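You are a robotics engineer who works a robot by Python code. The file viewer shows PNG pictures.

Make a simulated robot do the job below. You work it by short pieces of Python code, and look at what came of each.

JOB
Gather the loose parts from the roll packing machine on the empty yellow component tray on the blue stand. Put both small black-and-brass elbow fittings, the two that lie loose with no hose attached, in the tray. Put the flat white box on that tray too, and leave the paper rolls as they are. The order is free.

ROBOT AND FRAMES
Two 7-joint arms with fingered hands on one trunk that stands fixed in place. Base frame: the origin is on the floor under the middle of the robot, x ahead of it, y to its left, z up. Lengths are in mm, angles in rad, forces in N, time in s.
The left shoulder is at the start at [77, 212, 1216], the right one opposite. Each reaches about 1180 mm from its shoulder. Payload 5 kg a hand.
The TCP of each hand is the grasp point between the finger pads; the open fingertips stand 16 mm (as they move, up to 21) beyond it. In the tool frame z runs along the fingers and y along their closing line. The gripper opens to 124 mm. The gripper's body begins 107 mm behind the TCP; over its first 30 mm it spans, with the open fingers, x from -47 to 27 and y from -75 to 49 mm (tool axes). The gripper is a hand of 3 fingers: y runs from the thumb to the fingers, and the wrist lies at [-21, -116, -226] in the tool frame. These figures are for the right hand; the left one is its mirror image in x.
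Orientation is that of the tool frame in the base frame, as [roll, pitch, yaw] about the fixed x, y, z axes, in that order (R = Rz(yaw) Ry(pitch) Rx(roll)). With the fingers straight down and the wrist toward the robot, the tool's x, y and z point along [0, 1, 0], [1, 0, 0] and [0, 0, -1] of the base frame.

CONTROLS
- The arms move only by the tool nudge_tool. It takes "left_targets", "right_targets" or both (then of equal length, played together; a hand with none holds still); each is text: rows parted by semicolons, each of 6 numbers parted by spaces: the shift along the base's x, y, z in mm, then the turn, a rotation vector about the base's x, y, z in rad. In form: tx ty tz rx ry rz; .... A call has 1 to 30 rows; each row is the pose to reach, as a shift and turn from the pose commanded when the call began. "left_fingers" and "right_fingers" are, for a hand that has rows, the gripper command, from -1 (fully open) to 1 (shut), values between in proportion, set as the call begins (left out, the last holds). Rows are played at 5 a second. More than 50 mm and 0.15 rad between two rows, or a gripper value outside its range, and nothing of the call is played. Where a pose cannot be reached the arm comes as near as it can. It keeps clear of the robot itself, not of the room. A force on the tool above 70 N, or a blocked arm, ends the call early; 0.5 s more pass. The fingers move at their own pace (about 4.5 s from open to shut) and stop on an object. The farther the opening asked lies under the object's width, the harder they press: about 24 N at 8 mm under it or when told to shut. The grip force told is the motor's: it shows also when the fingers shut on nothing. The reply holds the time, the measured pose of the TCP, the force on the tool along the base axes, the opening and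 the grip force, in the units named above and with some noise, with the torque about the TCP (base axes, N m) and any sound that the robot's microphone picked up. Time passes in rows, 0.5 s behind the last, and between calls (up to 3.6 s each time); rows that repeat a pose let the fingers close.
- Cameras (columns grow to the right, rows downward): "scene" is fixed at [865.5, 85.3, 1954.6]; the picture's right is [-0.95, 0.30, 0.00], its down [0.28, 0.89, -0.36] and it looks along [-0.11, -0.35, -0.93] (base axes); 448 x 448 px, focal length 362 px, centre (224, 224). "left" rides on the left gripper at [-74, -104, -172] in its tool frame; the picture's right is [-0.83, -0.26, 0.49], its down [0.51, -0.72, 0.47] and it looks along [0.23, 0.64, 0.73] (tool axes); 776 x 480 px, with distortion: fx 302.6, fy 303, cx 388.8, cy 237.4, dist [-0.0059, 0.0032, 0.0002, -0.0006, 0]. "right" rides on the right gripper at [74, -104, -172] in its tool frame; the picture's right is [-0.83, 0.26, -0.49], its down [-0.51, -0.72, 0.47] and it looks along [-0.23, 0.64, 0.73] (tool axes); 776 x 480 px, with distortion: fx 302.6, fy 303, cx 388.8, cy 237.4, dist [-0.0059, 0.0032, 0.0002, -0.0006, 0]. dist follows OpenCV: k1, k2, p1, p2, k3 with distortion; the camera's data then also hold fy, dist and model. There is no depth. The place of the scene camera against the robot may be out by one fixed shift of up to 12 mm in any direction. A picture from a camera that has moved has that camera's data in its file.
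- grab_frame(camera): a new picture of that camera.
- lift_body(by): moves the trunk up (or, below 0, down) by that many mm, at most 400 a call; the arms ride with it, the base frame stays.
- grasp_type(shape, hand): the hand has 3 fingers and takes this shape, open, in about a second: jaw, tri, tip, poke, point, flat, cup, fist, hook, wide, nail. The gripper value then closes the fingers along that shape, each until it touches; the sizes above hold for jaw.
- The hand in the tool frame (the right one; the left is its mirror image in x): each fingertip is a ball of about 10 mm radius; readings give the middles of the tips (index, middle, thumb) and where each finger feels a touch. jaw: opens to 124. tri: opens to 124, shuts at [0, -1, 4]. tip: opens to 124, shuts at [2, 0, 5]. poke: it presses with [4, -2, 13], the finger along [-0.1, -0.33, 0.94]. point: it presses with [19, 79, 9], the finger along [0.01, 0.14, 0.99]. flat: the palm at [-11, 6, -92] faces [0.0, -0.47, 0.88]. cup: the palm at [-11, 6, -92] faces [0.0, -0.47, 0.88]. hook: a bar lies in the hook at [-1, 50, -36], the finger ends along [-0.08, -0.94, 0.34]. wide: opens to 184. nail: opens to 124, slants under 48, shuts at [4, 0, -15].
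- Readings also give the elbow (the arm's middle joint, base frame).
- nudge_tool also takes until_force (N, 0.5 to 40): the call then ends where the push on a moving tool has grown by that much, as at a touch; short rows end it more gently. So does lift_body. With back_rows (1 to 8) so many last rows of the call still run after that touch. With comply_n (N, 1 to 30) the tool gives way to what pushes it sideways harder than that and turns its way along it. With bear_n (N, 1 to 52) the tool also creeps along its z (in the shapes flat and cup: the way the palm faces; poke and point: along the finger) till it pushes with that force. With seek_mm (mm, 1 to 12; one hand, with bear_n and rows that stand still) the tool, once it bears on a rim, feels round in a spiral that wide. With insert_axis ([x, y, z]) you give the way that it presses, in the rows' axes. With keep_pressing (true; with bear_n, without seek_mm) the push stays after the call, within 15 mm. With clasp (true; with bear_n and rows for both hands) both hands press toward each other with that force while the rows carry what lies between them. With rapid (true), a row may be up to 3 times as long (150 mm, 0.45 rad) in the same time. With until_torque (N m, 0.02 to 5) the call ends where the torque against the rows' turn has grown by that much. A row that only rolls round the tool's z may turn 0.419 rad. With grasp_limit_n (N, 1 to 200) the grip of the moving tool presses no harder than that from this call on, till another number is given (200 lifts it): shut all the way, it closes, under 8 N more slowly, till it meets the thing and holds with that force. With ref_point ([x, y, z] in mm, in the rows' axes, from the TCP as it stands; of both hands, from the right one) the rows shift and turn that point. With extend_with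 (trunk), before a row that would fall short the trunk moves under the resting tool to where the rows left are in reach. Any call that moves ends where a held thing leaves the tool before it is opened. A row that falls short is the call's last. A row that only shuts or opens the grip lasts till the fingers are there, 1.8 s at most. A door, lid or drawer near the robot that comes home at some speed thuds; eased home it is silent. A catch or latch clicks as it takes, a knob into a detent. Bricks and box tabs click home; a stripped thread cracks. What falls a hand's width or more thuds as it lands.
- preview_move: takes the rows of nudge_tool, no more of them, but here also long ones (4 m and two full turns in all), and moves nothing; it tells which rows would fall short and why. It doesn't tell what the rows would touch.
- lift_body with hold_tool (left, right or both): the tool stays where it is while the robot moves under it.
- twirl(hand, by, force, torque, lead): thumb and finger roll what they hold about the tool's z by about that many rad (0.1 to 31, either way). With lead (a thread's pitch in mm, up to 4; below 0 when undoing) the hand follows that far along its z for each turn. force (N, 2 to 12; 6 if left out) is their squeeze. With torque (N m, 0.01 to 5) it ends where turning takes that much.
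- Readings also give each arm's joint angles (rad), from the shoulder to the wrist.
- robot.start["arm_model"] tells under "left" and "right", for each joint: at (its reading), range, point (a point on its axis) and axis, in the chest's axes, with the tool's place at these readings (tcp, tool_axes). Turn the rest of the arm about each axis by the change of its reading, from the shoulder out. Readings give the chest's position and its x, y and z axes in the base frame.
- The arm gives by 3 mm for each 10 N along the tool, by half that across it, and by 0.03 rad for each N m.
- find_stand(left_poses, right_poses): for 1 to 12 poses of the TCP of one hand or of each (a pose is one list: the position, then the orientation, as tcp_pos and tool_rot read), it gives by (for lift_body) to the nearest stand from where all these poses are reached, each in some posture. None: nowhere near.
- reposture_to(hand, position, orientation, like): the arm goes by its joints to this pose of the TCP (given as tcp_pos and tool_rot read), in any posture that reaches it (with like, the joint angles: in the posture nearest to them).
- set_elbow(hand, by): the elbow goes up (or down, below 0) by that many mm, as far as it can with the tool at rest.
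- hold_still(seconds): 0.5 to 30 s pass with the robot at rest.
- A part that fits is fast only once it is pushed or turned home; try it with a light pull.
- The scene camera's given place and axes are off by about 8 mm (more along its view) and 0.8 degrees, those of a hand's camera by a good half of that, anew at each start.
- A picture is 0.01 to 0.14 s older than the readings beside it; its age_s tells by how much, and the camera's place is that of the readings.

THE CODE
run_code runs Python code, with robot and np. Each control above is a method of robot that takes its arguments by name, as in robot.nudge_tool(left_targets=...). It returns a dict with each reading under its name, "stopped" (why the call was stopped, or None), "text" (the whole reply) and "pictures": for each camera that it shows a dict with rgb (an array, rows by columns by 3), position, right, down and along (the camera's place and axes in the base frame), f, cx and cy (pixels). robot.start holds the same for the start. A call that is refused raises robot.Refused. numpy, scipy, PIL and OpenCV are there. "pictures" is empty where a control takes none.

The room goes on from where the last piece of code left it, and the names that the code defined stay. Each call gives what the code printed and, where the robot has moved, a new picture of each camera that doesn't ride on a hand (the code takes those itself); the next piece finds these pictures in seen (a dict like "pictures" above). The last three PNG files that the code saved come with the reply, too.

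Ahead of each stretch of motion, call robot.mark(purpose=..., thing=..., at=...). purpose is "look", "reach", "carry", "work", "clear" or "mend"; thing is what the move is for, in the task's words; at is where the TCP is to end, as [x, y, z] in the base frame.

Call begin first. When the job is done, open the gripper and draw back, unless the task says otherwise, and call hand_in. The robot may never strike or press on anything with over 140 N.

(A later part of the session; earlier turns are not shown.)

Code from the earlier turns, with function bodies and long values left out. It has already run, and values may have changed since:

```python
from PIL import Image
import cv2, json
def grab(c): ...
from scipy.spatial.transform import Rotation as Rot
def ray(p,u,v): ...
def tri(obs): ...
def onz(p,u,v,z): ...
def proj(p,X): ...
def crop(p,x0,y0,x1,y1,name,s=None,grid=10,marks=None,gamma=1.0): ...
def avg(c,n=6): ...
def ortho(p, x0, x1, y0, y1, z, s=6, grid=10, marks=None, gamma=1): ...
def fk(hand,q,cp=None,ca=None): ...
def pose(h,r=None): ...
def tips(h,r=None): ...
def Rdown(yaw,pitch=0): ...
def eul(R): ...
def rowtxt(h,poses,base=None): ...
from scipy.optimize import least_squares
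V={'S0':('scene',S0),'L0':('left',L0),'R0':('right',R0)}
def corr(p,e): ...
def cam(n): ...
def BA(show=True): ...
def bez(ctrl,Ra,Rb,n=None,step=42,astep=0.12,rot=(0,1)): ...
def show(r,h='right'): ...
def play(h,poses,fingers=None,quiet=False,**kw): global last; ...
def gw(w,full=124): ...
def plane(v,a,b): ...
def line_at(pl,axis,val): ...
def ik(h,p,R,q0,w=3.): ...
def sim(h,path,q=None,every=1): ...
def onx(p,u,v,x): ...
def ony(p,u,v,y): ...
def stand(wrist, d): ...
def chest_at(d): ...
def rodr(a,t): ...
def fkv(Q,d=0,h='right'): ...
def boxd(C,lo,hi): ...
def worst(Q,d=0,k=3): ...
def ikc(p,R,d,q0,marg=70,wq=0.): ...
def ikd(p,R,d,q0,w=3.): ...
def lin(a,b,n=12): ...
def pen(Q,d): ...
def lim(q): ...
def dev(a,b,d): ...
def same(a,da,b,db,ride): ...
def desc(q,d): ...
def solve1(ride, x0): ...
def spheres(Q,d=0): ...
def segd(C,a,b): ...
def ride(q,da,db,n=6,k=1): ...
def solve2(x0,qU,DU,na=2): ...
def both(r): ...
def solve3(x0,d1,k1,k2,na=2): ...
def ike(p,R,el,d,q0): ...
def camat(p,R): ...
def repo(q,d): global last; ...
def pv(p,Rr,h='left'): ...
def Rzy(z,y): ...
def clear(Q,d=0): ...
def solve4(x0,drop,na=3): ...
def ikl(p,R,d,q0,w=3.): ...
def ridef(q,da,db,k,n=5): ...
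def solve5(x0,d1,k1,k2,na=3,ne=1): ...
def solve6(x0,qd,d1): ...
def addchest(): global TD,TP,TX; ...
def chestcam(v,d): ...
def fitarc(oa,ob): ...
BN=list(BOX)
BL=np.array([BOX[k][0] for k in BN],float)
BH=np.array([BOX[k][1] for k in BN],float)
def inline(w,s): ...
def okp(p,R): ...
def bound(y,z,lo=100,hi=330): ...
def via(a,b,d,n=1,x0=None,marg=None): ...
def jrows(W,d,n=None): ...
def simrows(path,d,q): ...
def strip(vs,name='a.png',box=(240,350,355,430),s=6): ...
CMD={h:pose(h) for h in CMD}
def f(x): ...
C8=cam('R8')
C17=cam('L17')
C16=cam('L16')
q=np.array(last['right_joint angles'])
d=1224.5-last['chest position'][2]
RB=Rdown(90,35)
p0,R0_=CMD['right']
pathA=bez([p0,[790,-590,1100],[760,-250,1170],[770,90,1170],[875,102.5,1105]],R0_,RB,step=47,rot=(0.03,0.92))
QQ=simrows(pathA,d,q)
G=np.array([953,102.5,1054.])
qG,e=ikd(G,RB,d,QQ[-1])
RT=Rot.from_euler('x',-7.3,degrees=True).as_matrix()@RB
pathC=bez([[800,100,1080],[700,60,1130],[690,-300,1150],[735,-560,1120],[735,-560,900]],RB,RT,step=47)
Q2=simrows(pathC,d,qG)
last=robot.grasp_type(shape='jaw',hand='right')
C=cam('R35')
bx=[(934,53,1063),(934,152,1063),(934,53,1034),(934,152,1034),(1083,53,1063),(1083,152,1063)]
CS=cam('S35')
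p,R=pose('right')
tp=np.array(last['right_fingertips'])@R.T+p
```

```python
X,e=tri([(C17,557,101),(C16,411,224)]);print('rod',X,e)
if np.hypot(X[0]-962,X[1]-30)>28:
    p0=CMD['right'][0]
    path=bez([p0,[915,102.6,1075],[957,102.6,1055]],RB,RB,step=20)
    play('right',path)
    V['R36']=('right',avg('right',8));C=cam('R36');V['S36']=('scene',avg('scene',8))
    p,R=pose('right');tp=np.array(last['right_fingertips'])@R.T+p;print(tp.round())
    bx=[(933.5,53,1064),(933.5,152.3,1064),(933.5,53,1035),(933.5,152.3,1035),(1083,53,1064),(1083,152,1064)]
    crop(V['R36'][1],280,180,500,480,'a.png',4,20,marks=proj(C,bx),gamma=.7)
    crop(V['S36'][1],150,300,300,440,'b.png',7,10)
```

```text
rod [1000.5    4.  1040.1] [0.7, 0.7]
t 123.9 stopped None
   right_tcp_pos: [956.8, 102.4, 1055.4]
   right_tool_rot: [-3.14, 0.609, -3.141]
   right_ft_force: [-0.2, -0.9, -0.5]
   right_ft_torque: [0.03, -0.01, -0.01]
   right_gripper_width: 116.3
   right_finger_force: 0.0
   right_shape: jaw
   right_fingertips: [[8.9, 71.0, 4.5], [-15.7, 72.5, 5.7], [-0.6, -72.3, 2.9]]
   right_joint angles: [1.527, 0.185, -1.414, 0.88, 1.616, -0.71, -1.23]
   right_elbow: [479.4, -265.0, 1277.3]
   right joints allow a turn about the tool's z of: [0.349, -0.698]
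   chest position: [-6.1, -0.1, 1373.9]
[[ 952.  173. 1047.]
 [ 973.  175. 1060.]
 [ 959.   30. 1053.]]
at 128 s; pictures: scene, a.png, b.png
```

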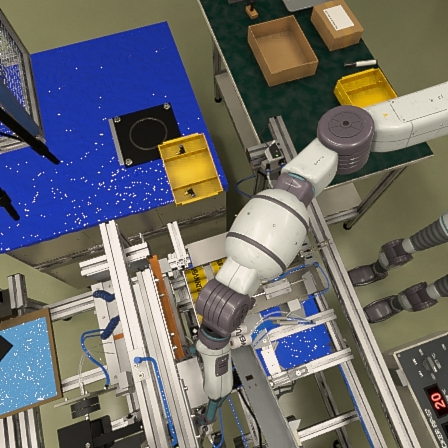

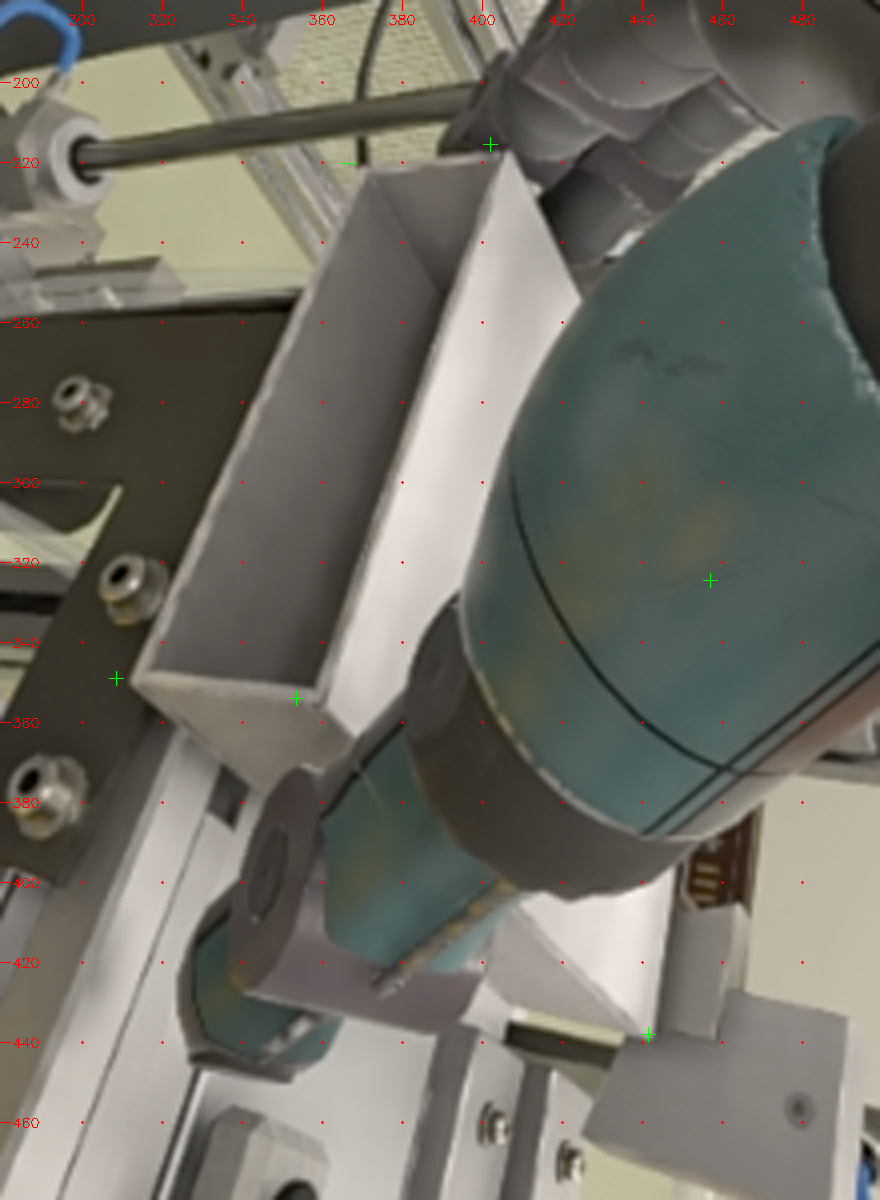

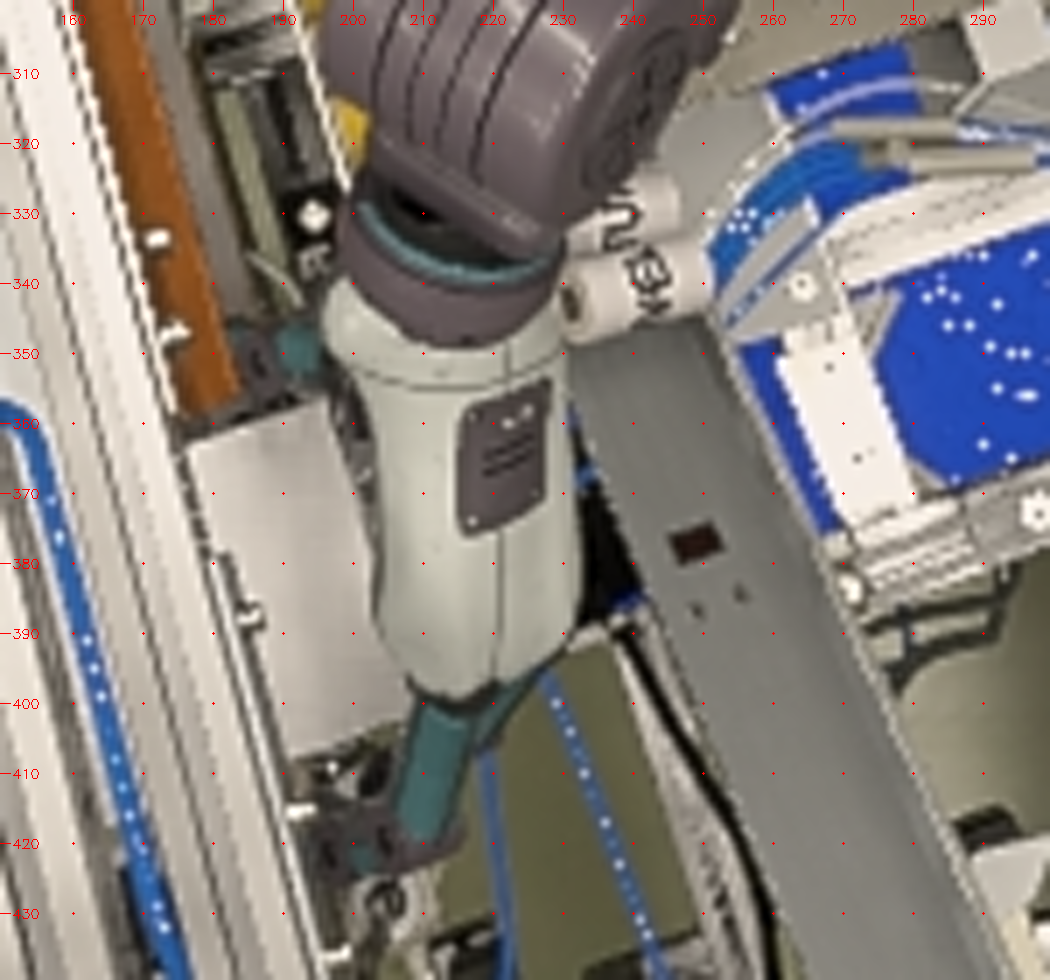

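```python
C5=cam('R35');C6=cam('R36')
print(tri([(C5,386.5,287),(C6,406.5,217.5)]),tri([(C5,361,287),(C6,371,221.5)]),tri([(C5,318,392),(C6,312.3,349.5)]),tri([(C5,416,448.5),(C6,441.5,438),(C17,505,90)]))
play('right',[CMD['right']]*2,fingers=1,grasp_limit_n=10)
V['R37']=('right',avg('right',8))
p,R=pose('right');print((np.array(last['right_fingertips'])@R.T+p).round(1));print([None if t is None else (R@np.array(t)+p).round(1) for t in last['right_touch']])
crop(V['R37'][1],280,180,500,480,'a.png',4,20,gamma=.7)
```

```text
(array([ 937.3,  154.3, 1065.1]), [0.2, 0.2]) (array([ 936.9,  154.4, 1036. ]), [0.0, 0.0]) (array([ 936.6,   54.2, 1034.7]), [0.1, 0.1]) (array([1083. ,   54. , 1063.7]), [0.9, 1.0, 1.3])
t 131.5 stopped None
   right_tcp_pos: [956.8, 102.3, 1055.4]
   right_tool_rot: [-3.14, 0.609, 3.14]
   right_ft_force: [-0.4, 0.2, 0.2]
   right_mean force: [0.13, -0.16, 0.03]
   right_ft_torque: [-0.01, 0.0, 0.0]
   right_gripper_width: 94.1
   right_finger_force: 10.1
   right_shape: jaw
   right_fingertips: [[8.9, 57.3, 5.0], [-15.5, 59.0, 4.2], [0.1, -57.2, 3.4]]
   right_touch: [[9.4, 50.6, 4.9], [-15.7, 50.8, 4.3], [-0.4, -48.8, 2.9]]
   right_joint angles: [1.527, 0.187, -1.415, 0.881, 1.614, -0.709, -1.227]
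   right_elbow: [479.4, -265.0, 1277.3]
   right joints allow a turn about the tool's z of: [0.349, -0.698]
   chest position: [-6.1, -0.1, 1373.9]
[[ 952.5  159.6 1046.1]
 [ 972.1  161.3 1060.7]
 [ 958.5   45.1 1052.6]]
[array([ 952. ,  152.9, 1045.9]), array([ 972.3,  153.1, 1060.8]), array([ 958.7,   53.5, 1053.3])]
at 132 s; pictures: scene, a.png
```

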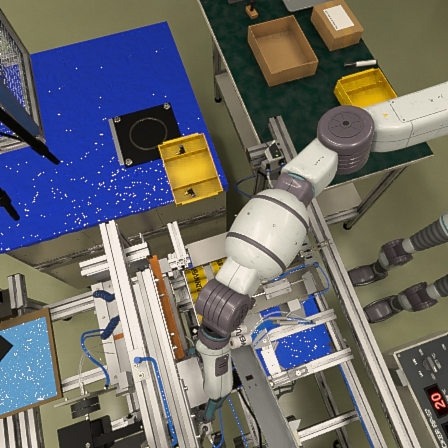

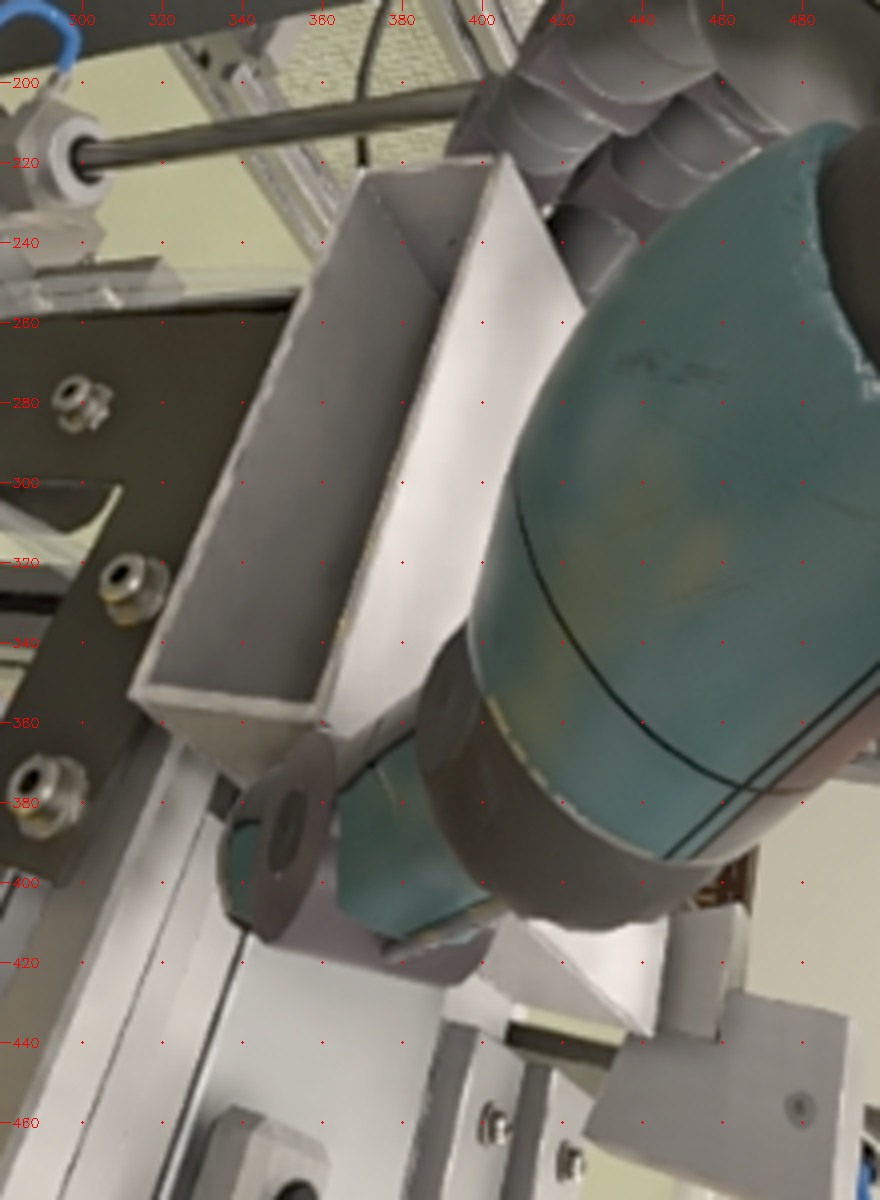

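```python
robot.mark(purpose='carry',thing='flat white box',at=[738,-561,855])
p0=CMD['right'][0]
path=[(p0+np.array(v),RB) for v in [(-0.5,0,3),(-3,0,7),(-9,0,11),(-17,0,14),(-22,0,16)]]
play('right',path)
V['R38']=('right',avg('right',8))
strip(['R37','R38'],box=(190,460,290,470),s=4)
```

```text
t 132.9 stopped None
   right_tcp_pos: [934.0, 101.1, 1071.7]
   right_tool_rot: [-3.14, 0.609, 3.14]
   right_ft_force: [0.2, -0.8, -1.0]
   right_ft_torque: [0.01, 0.08, 0.01]
   right_gripper_width: 94.2
   right_finger_force: 10.7
   right_shape: jaw
   right_fingertips: [[8.2, 57.9, 4.5], [-15.5, 59.0, 4.2], [0.1, -57.2, 3.4]]
   right_touch: [[8.0, 50.6, 5.4], [-15.7, 50.9, 5.3], [-0.4, -48.7, 3.4]]
   right_joint angles: [1.546, 0.244, -1.44, 1.018, 1.552, -0.705, -1.101]
   right_elbow: [480.7, -291.4, 1286.4]
   right joints allow a turn about the tool's z of: [3.491, -0.873]
   chest position: [-6.2, -0.2, 1373.9]
at 133 s; pictures: scene, a.png
```

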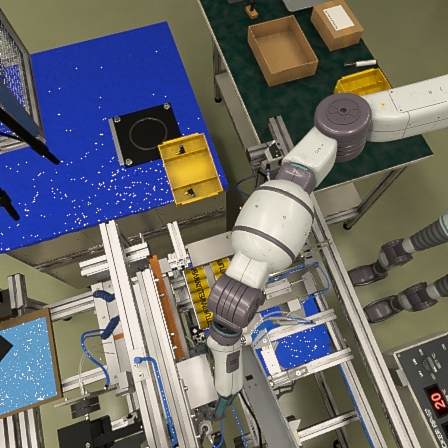

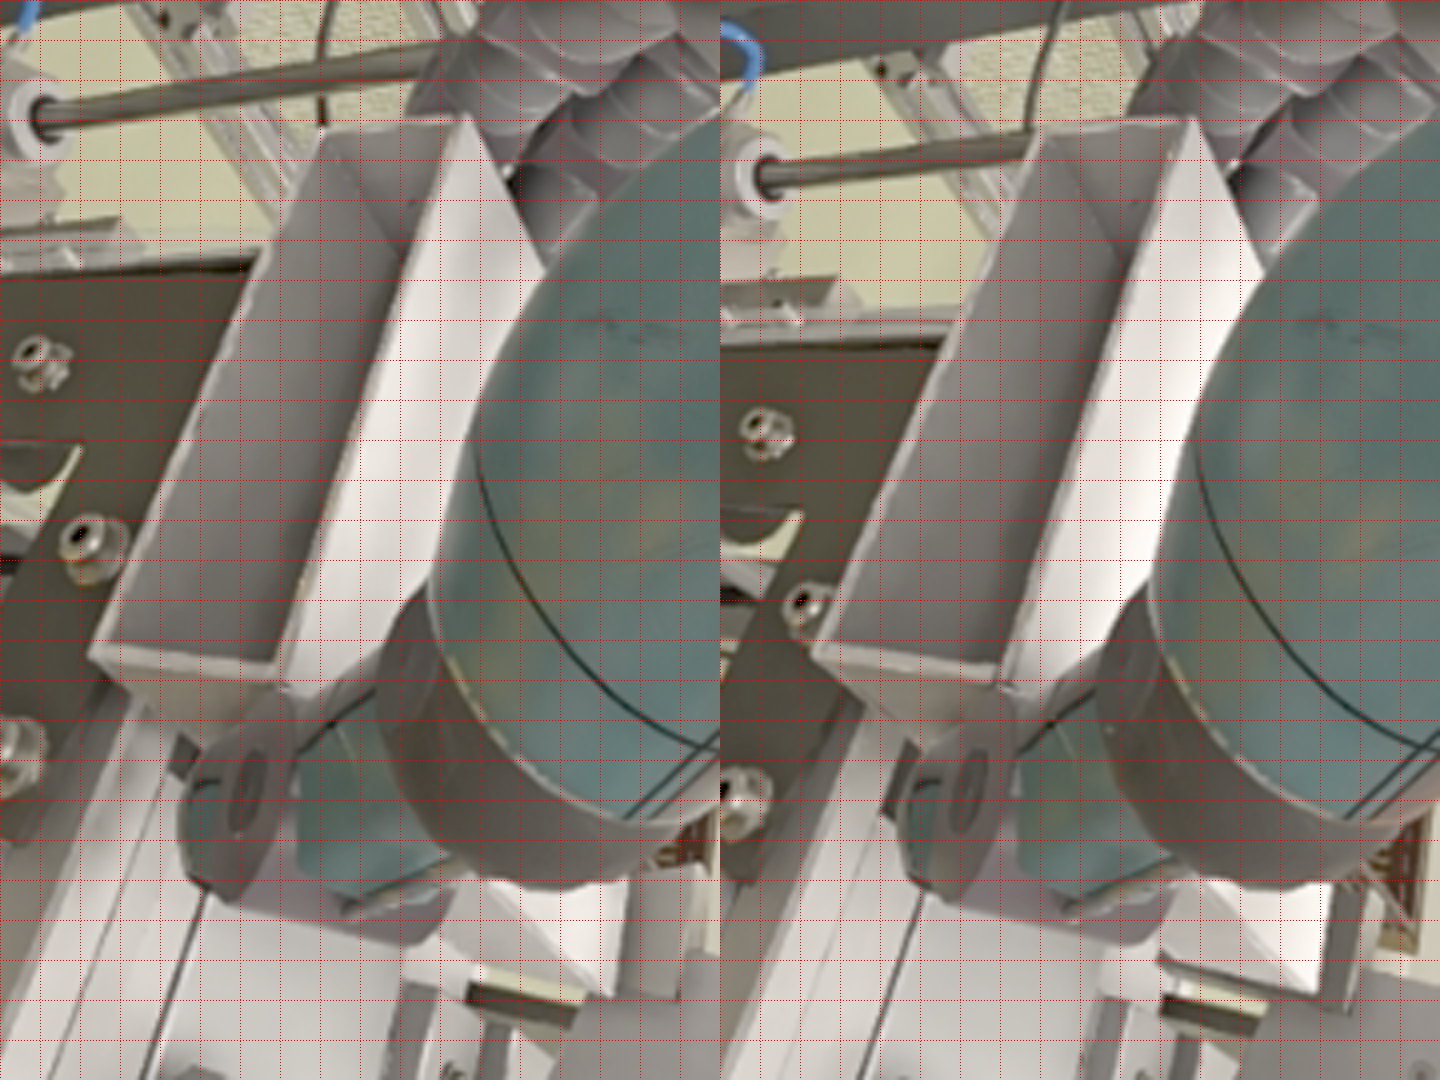

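```python
r=robot.grab_frame(camera='right');print(r['text'][:300])
V['R39']=('right',avg('right',10))
strip(['R37','R38','R39'],box=(400,460,390,460),s=7)
a=V['R38'][1]['rgb'].astype(np.float32).mean(2);b=V['R39'][1]['rgb'].astype(np.float32).mean(2)
print(cv2.phaseCorrelate(a[418:442,420:442].copy(),b[418:442,420:442].copy()))
```

```text
taken
((0.003793357537166031, -0.009423116078794536), 1.001021781211926)
at 133 s; pictures: a.png
```

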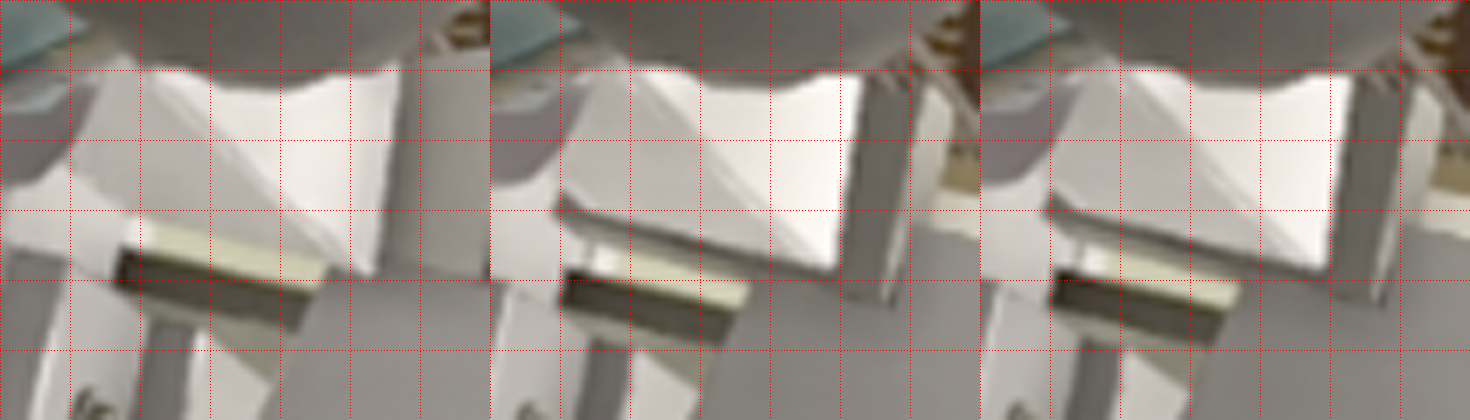

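```python
def multi(items,name,r=12,s=14,gamma=.8):
    ims=[]
    for v,u0,v0 in items:
        crop(V[v][1],int(u0)-r,int(v0)-r,int(u0)+r,int(v0)+r,'/tmp/_t.jpg',s,5,gamma=gamma);ims.append(np.array(Image.open('/tmp/_t.jpg')))
    rows=[np.hstack(ims[i:i+4]) for i in range(0,len(ims),4)]
    Image.fromarray(np.vstack(rows)).save(name)
multi([('R32',249,162),('R32',370,230),('R32',256,452),('R34',253,188),('R34',363,249),('R34',263,445),('R34',78,361),('R34',254,204)],'a.png')
multi([('R39',407,218),('R39',370,221),('R39',313,353),('R39',360,357),('R39',439,438),('R39',400,428),('R32',249,185),('R32',30,348)],'b.png')
print(proj(cam('R32'),[(709,-506,833)]))
```

```text
[[ 38.11823342 350.19319982]]
at 133 s; pictures: a.png, b.png
```

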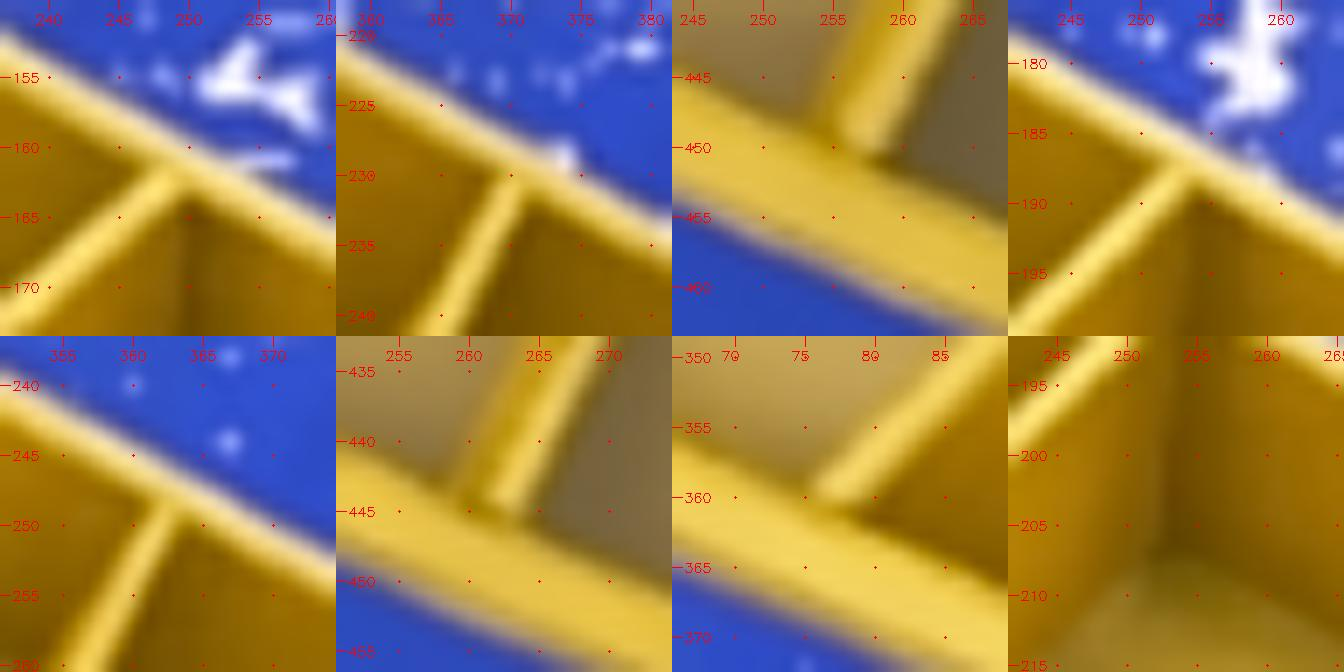

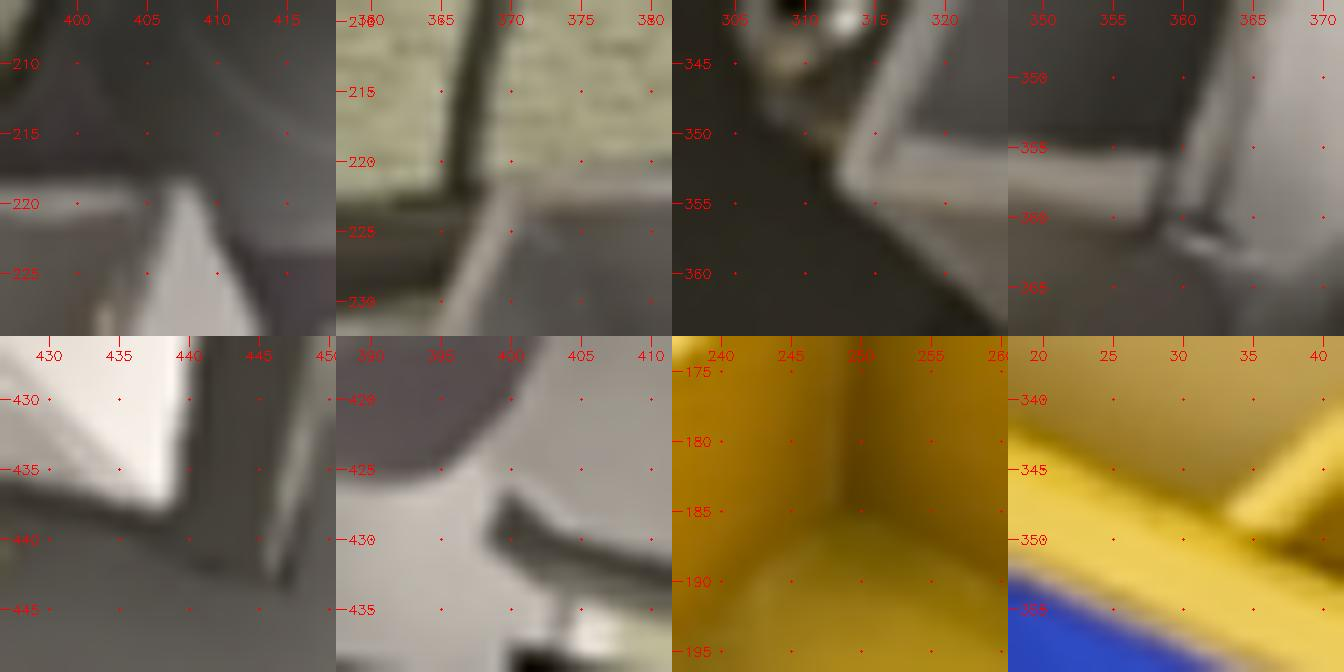

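```python
C2,C3,C4=cam('R32'),cam('R33'),cam('R34')
def onplane(c,u,v,P,n):
    o,dv=ray(c,u,v);return o+dv*((P-o)@n)/(dv@n)
nT=np.array([0.005,np.sin(np.radians(7.3)),np.cos(np.radians(7.3))]);PT0=np.array([790,-562,840.5])
ob={'FL':[(C2,248.7,161.8),(C4,253,187.5)],'FR':[(C2,370.3,230),(C4,362.5,248.3)],'NR':[(C2,256.6,450.6),(C4,262,445.6)],'NL':[(C2,34.4,349.6),(C4,76.5,360.5)]}
for k,o in ob.items(): print(k,tri(o),[onplane(*a,PT0,nT).round(1) for a in o])
print('floor',tri([(C2,249,185),(C4,252.5,207)]))
C9=cam('R39');p9,R9=pose('right')
uv=np.array([(407.6,218),(368.7,221.2),(312,353.6),(360.5,360.5),(438.8,438.2),(403.5,429.6)])
def bxp(L,Wd,H): return np.array([(0,Wd/2,H),(0,Wd/2,0),(0,-Wd/2,0),(0,-Wd/2,H),(L,-Wd/2,H),(L,-Wd/2,0)])
def f(x):
    P=bxp(x[6],100,x[7])@Rot.from_rotvec(x[3:6]).as_matrix().T+x[:3]
    return (proj(C9,P)-uv).ravel()
s=least_squares(f,np.r_[p9+[-21,1,-20],0,0,0,147,30]);print(s.x[:3]-p9,np.degrees(s.x[3:6]),s.x[6:],s.fun.round(1))
```

```text
FL (array([ 866.9, -509.3,  842.5]), [0.3, 0.3]) [array([ 874.2, -505.6,  832.8]), array([ 873.8, -506.8,  833. ])]
FR (array([ 868.3, -618.6,  853.4]), [0.0, 0.0]) [array([ 873.3, -619.7,  847.5]), array([ 872.7, -619.8,  847.5])]
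NR (array([ 707.1, -609.5,  897.7]), [0.3, 0.3]) [array([ 707.6, -618.7,  848.2]), array([ 708.6, -618.7,  848.2])]
NL (array([ 708.9, -510.2,  848.1]), [0.5, 0.5]) [array([ 708.6, -504.9,  833.6]), array([ 709.8, -505.9,  833.7])]
floor (array([ 865.4, -514.5,  817.9]), [0.2, 0.2])
[-22.92143132   2.38616533 -18.34036446] [0.1004852  2.38275652 0.60129888] [148.13049681  30.55955429] [-0.3 -0.2  0.4  0.2 -0.4 -0.1  0.3  0.1 -0.1 -0.1  0.2  0. ]
at 133 s; pictures: none, as the robot has not moved
```

```python
Rb9=Rot.from_rotvec(s.x[3:6]).as_matrix();ob9=s.x[:3]+[0,-0.9,0]
Rbt=R9.T@Rb9;obt=R9.T@(ob9-p9)   # box in tool frame
ex=np.array([1,-0.006,0.]);nT/=np.linalg.norm(nT);ex-=nT*(ex@nT);ex/=np.linalg.norm(ex);RTr=np.c_[ex,np.cross(nT,ex),nT]
O=np.array([791,-562.5,840.5])-28*nT
Rb=RTr@Rot.from_euler('y',13,degrees=True).as_matrix()
far=O+RTr@[72.5,-1.2,0];ob_=far-Rb@[148,0,0]
RP=Rb@Rbt.T;PP=ob_-RP@obt;print(PP.round(1),np.degrees(eul(RP)))
corn=np.array([(x,y,z) for x in (0,74,148) for y in (-50,0,50) for z in (0,30)],float)@Rbt.T+obt
print('tips in tray frame',((np.array(last['right_fingertips'])@RP.T+PP-O)@RTr).round(1))
q=np.array(last['right_joint angles']);p0=CMD['right'][0];H=PP+48*nT
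pathC=bez([p0,[800,102,1085],[640,150,1120],[700,20,1140],[760,-330,1140],H+[10,0,0]+230*nT,H],RB,RP,step=44,rot=(0.3,0.95))
Q2=simrows(pathC,d,q)
for (p,R),a in zip(pathC,Q2):
    P=corn@R.T+p;D=boxd(P[None],BL,BH)[0].min(0);j=np.argsort(D)[:2];print(p.round(),'boxmaxx',P[:,0].max().round(),[(BN[i],int(D[i])) for i in j],worst(a,d,2))
print(robot.preview_move(right_targets=rowtxt('right',pathC+[(PP,RP)],CMD['right']))['text'])
```

```text
[ 745.3 -562.6  860. ] [-171.65478452   23.89703783 -177.64305334]
tips in tray frame [[-50.7  55.   39.3]
 [-29.2  55.9  49.3]
 [-45.2 -60.1  44.3]]
24 rows -> [ 1.27  1.07 -1.37  1.11  2.09 -0.98 -1.97] tcp [ 746. -557.  908.] z [ 0.41 -0.13 -0.9 ] el [ 247. -616. 1262.] wr [ 671. -642. 1136.] ['gantry/h5@0:30', 'gantry2/h7@0:31', 'hoses/h8@1:49', 'tray/h8@23:49']
[ 921.  103. 1073.] boxmaxx 1048.0 [('gantry', 15), ('hoses', 44)] ['gantry/h5@0:30', 'gantry2/h7@0:31']
[ 893.  104. 1076.] boxmaxx 1019.0 [('gantry', 16), ('hoses', 29)] ['hoses/h8@0:49', 'gantry/h5@0:58']
[ 850.  105. 1083.] boxmaxx 977.0 [('gantry', 18), ('hoses', 34)] ['hoses/h8@0:53', 'gantry/h5@0:100']
[ 808.  104. 1091.] boxmaxx 935.0 [('gantry', 19), ('hoses', 39)] ['hoses/h8@0:61', 'machine/h8@0:131']
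[ 768.   92. 1100.] boxmaxx 895.0 [('hoses', 48), ('gantry', 50)] ['hoses/h8@0:70', 'machine/h8@0:140']
[ 739.   64. 1110.] boxmaxx 866.0 [('hoses', 55), ('gantry', 79)] ['hoses/h8@0:80', 'machine/h8@0:150']
[ 724.   24. 1117.] boxmaxx 851.0 [('hoses', 62), ('gantry', 93)] ['hoses/h8@0:87', 'machine/h8@0:157']
[ 719.  -18. 1122.] boxmaxx 846.0 [('hoses', 66), ('gantry', 99)] ['hoses/h8@0:92', 'machine/h8@0:162']
[ 718.  -61. 1124.] boxmaxx 845.0 [('hoses', 67), ('gantry', 99)] ['hoses/h8@0:95', 'machine/h8@0:164']
[ 720. -103. 1125.] boxmaxx 847.0 [('hoses', 73), ('gantry', 98)] ['hoses/h8@0:110', 'machine/h8@0:165']
[ 723. -146. 1125.] boxmaxx 850.0 [('gantry', 95), ('hoses', 98)] ['hoses/h6@0:133', 'machine/h8@0:165']
[ 727. -189. 1124.] boxmaxx 853.0 [('gantry', 91), ('machine', 130)] ['hoses/h6@0:156', 'machine/h8@0:164']
[ 731. -231. 1121.] boxmaxx 858.0 [('gantry', 87), ('machine', 125)] ['machine/h8@0:161', 'duct/h5@0:173']
[ 735. -274. 1116.] boxmaxx 862.0 [('gantry', 83), ('machine', 118)] ['duct/h5@0:154', 'machine/h8@0:156']
[ 739. -316. 1110.] boxmaxx 865.0 [('gantry', 79), ('machine', 110)] ['duct/h5@0:143', 'machine/h8@0:150']
[ 743. -357. 1101.] boxmaxx 869.0 [('gantry', 84), ('machine', 99)] ['duct/h9@0:136', 'machine/h8@0:144']
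[ 746. -398. 1089.] boxmaxx 872.0 [('beam', 96), ('machine', 99)] ['duct/h8@0:128', 'machine/h8@0:146']
[ 749. -438. 1073.] boxmaxx 875.0 [('beam', 90), ('duct', 112)] ['duct/h6@0:119', 'machine/h6@0:153']
[ 750. -475. 1052.] boxmaxx 876.0 [('beam', 99), ('duct', 110)] ['duct/h6@0:108', 'machine/h6@0:156']
[ 750. -507. 1024.] boxmaxx 876.0 [('duct', 109), ('tray', 115)] ['duct/h3@0:93', 'duct2/h6@0:155']
[ 749. -532.  989.] boxmaxx 875.0 [('tray', 78), ('duct', 108)] ['duct/h3@0:75', 'tray/h8@0:130']
[ 748. -548.  949.] boxmaxx 873.0 [('tray', 37), ('stand', 80)] ['duct/h3@0:66', 'tray/h8@0:91']
[ 746. -554.  922.] boxmaxx 871.0 [('tray', 9), ('stand', 52)] ['tray/h8@0:63', 'duct/h3@0:66']
[ 746. -557.  908.] boxmaxx 871.0 [('tray', -4), ('stand', 38)] ['tray/h8@0:49', 'duct/h3@0:66']
every row is in reach
right fingertips at the last pose, as now bent (base frame): [[741.0, -506.0, 845.0], [763.0, -504.0, 854.0], [745.0, -619.0, 865.0]]
at 133 s; pictures: scene
```

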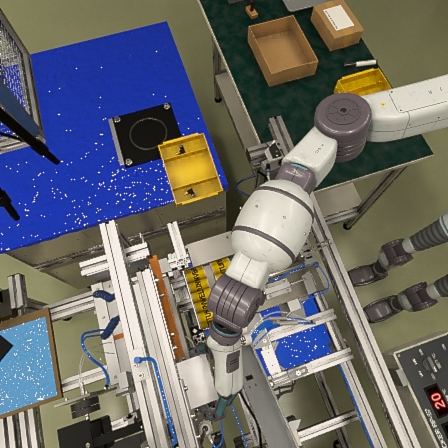

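```python
X,e=tri([(C5,261,217.5),(cam('S36'),249,386.5),(C17,534.5,228)]);print('chute',X,e)
X2,e2=tri([(C5,357,113),(C17,446,266)]);print('chute top',X2,e2)
pathC=bez([p0,[800,102,1100],[640,150,1125],[700,20,1140],[760,-330,1140],H+[10,0,0]+230*nT,H],RB,RP,step=42,rot=(0.3,0.95));print(len(pathC))
if X[2]<1000:
    play('right',pathC,fingers=1,grasp_limit_n=15)
    V['R40']=('right',avg('right',8));V['S40']=('scene',avg('scene',8))
    strip(['R39','R40'],box=(190,480,260,480),s=3)
    crop(V['S40'][1],140,110,240,220,'b.png',9,10)
```

```text
chute [835.6 158.3 981.2] [1.6, 1.7, 1.8]
chute top [ 828.4  316.2 1025.6] [0.4, 0.4]
25
t 138.2 stopped None
   right_tcp_pos: [743.5, -556.9, 908.4]
   right_tool_rot: [-2.997, 0.414, -3.096]
   right_ft_force: [0.1, -0.1, -1.6]
   right_ft_torque: [0.0, 0.04, 0.0]
   right_gripper_width: 94.7
   right_finger_force: 14.7
   right_shape: jaw
   right_fingertips: [[8.2, 57.9, 4.5], [-15.5, 59.0, 4.2], [-0.1, -57.5, 3.8]]
   right_touch: [[8.1, 51.3, 5.2], [-16.0, 50.5, 5.6], [0.2, -48.8, 2.8]]
   right_joint angles: [1.299, 1.079, -1.414, 1.103, 2.122, -0.977, -1.984]
   right_elbow: [246.4, -615.5, 1268.5]
   right joints allow a turn about the tool's z of: [1.047, -1.745]
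   chest position: [-6.4, -0.2, 1373.9]
at 138 s; pictures: scene, a.png, b.png
```

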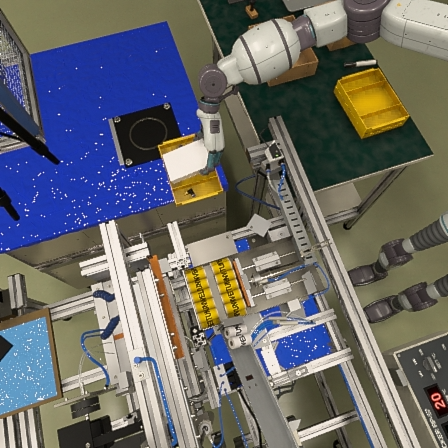

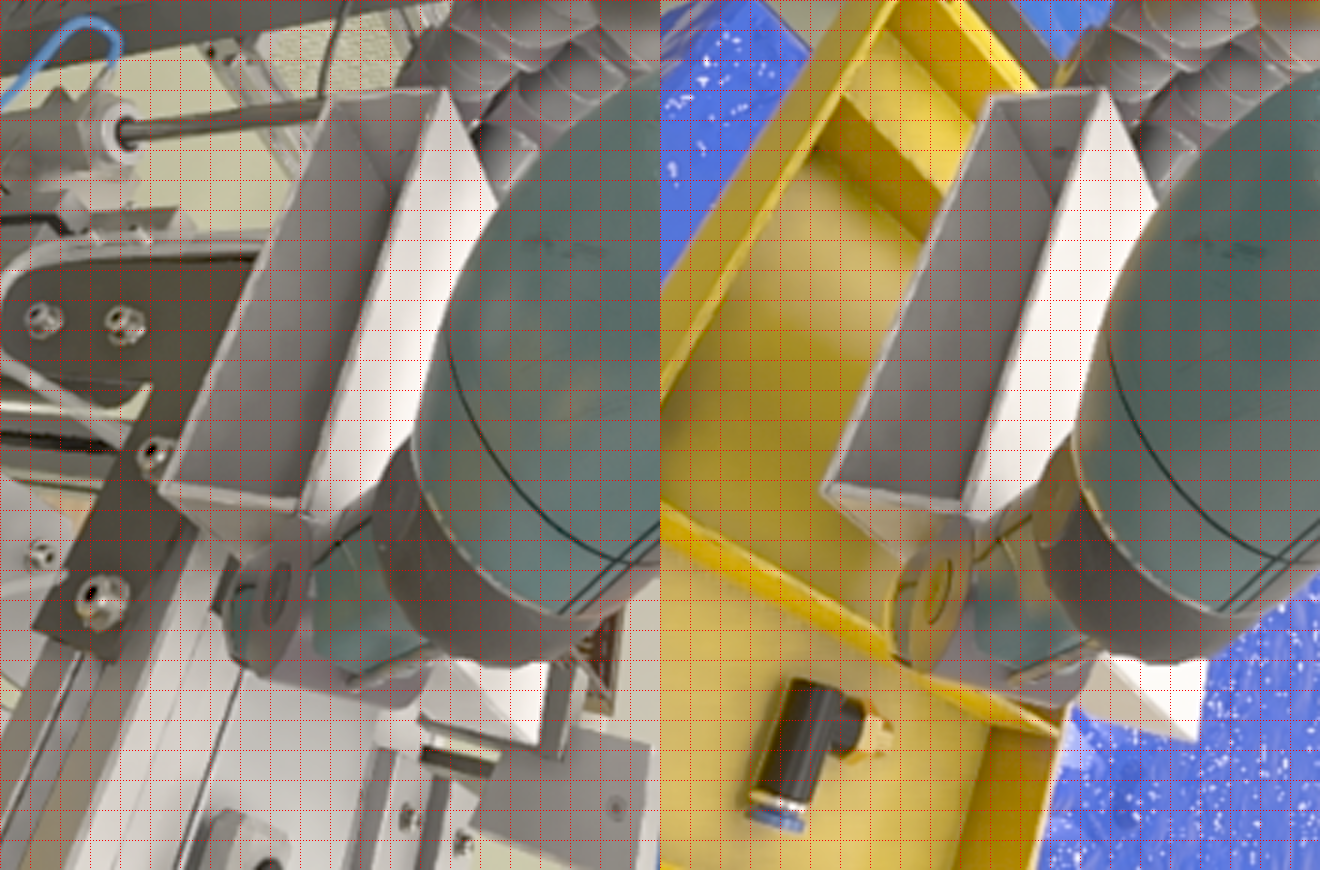

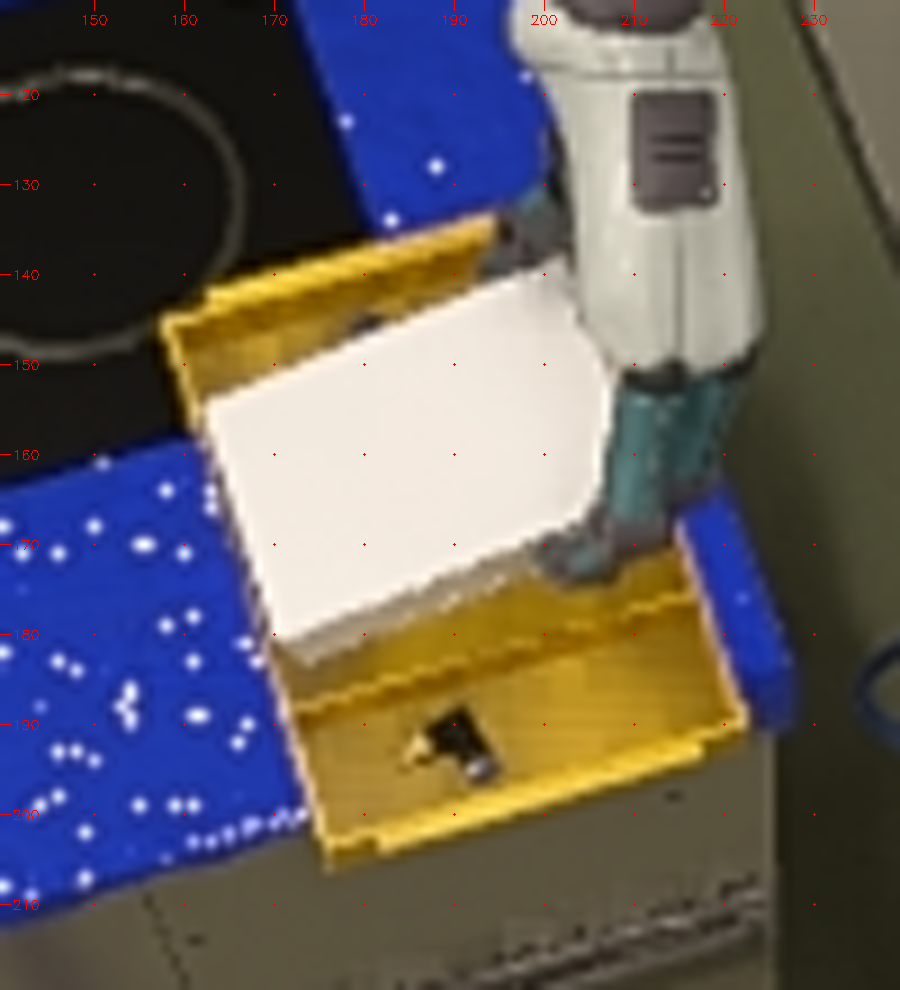

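```python
C0=cam('R40');CS=cam('S40')
# tool pose at rest from the camera's data
pr=V['R40'][1];p,R=pose('right');pc=pr['position']-R@np.array([74,-104,-172.]);print(p,pc,H)
print('NL',tri(ob['NL']+[(C0,320,221)]),'FR',tri(ob['FR']+[(C0,393.5,434.5)]))
cb=np.array([(x,y,z) for x in (0,148) for y in (-50,50) for z in (0,30.5)],float)@Rbt.T+obt
Pw=cb@R.T+pc;dv_=[(874,-506,833),(873,-619.7,847.5),(708,-618.7,848.2),(709,-505.4,833.6)]
crop(V['R40'][1],220,190,480,480,'a.png',4,10,marks=proj(C0,np.vstack([Pw,dv_])),gamma=.7)
crop(V['S40'][1],150,125,230,210,'b.png',13,5,marks=proj(CS,np.vstack([Pw,dv_])))
```

```text
[ 743.5 -556.9  908.4] [ 744.03701442 -556.96671446  909.82296587] [ 745.50535332 -556.5403405   907.61714164]
NL (array([ 708.9, -506.7,  838.3]), [0.3, 0.9, 0.6]) FR (array([ 865.7, -618. ,  856.7]), [0.2, 0.1, 0.1])
at 138 s; pictures: a.png, b.png
```

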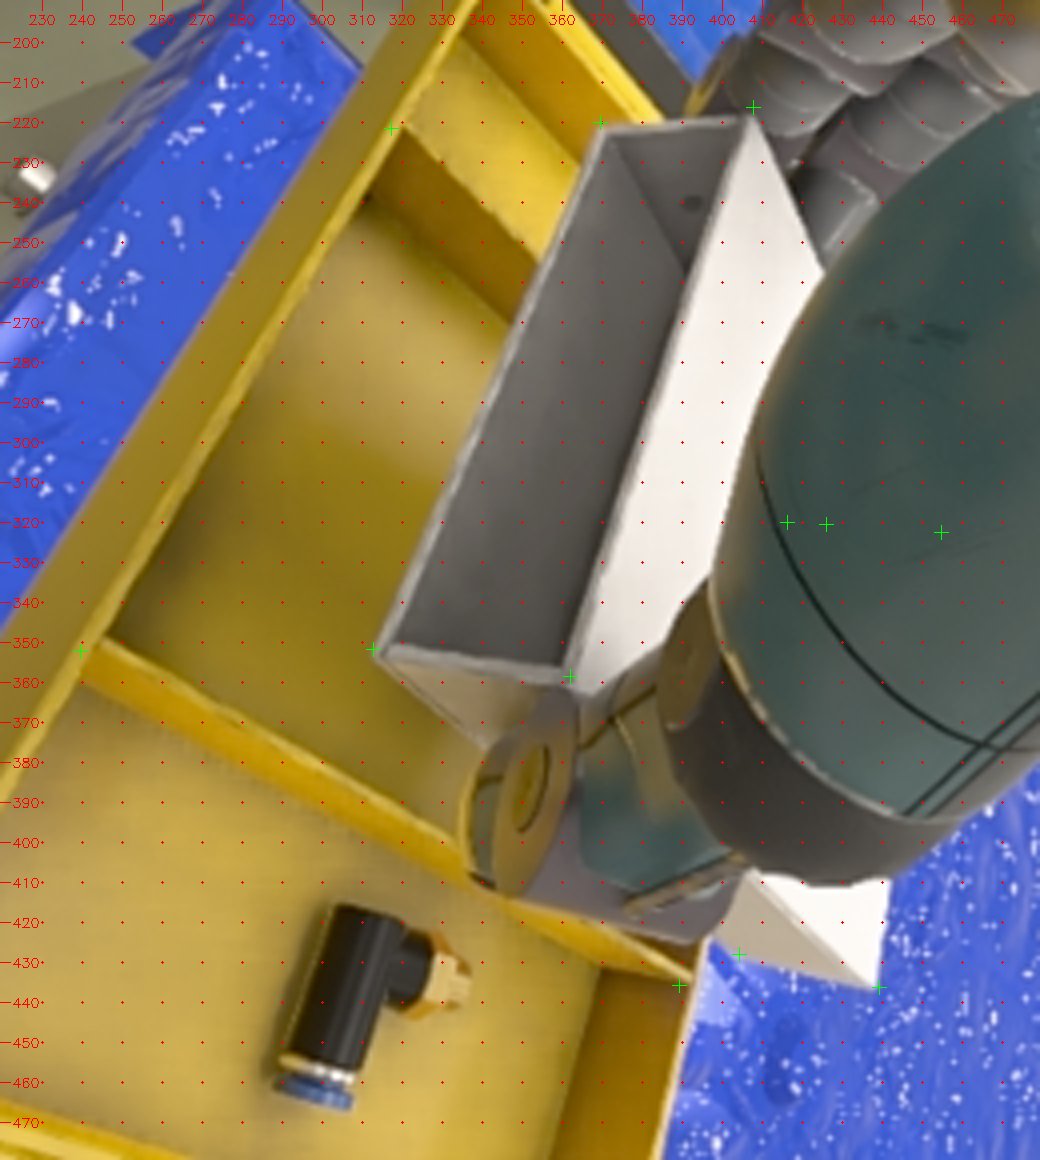

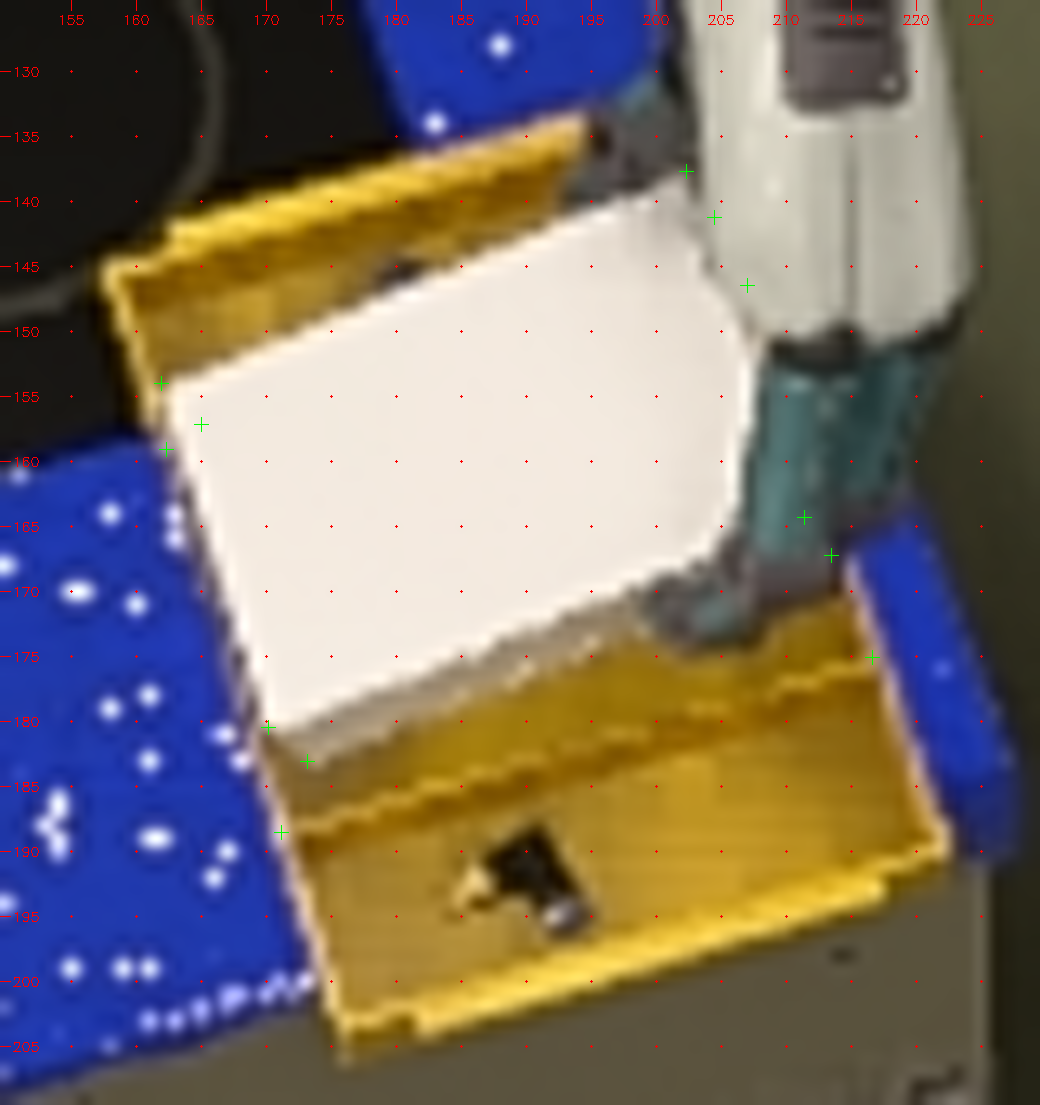

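```python
path=[(PP+h_*nT,RP) for h_ in (38,26,14,8,4,2,0)]
play('right',path,until_force=2.0)
V['R41']=('right',avg('right',8));V['S41']=('scene',avg('scene',8))
p,R=pose('right');print(((p-PP)@RTr).round(1))
crop(V['R41'][1],220,150,490,480,'a.png',4,10,marks=proj(cam('R41'),dv_),gamma=.7)
crop(V['S41'][1],150,125,230,210,'b.png',13,5,marks=proj(cam('S41'),dv_))
```

```text
t 140.8 stopped None
   right_tcp_pos: [744.7, -561.7, 859.4]
   right_tool_rot: [-2.997, 0.414, -3.098]
   right_ft_force: [-0.4, 1.0, -0.1]
   right_ft_torque: [0.03, -0.03, 0.02]
   right_gripper_width: 94.6
   right_finger_force: 14.0
   right_shape: jaw
   right_fingertips: [[8.2, 57.9, 4.5], [-15.5, 59.0, 4.2], [-0.1, -57.5, 3.8]]
   right_touch: [[8.2, 51.1, 4.8], [-16.6, 50.6, 5.3], [-0.1, -48.9, 3.3]]
   right_joint angles: [1.243, 1.03, -1.414, 1.014, 2.166, -0.951, -2.072]
   right_elbow: [259.9, -601.7, 1246.3]
   right joints allow a turn about the tool's z of: [1.745, -1.745]
   chest position: [-6.3, -0.1, 1374.0]
[-0.6  1.  -0.5]
at 141 s; pictures: scene, a.png, b.png
```

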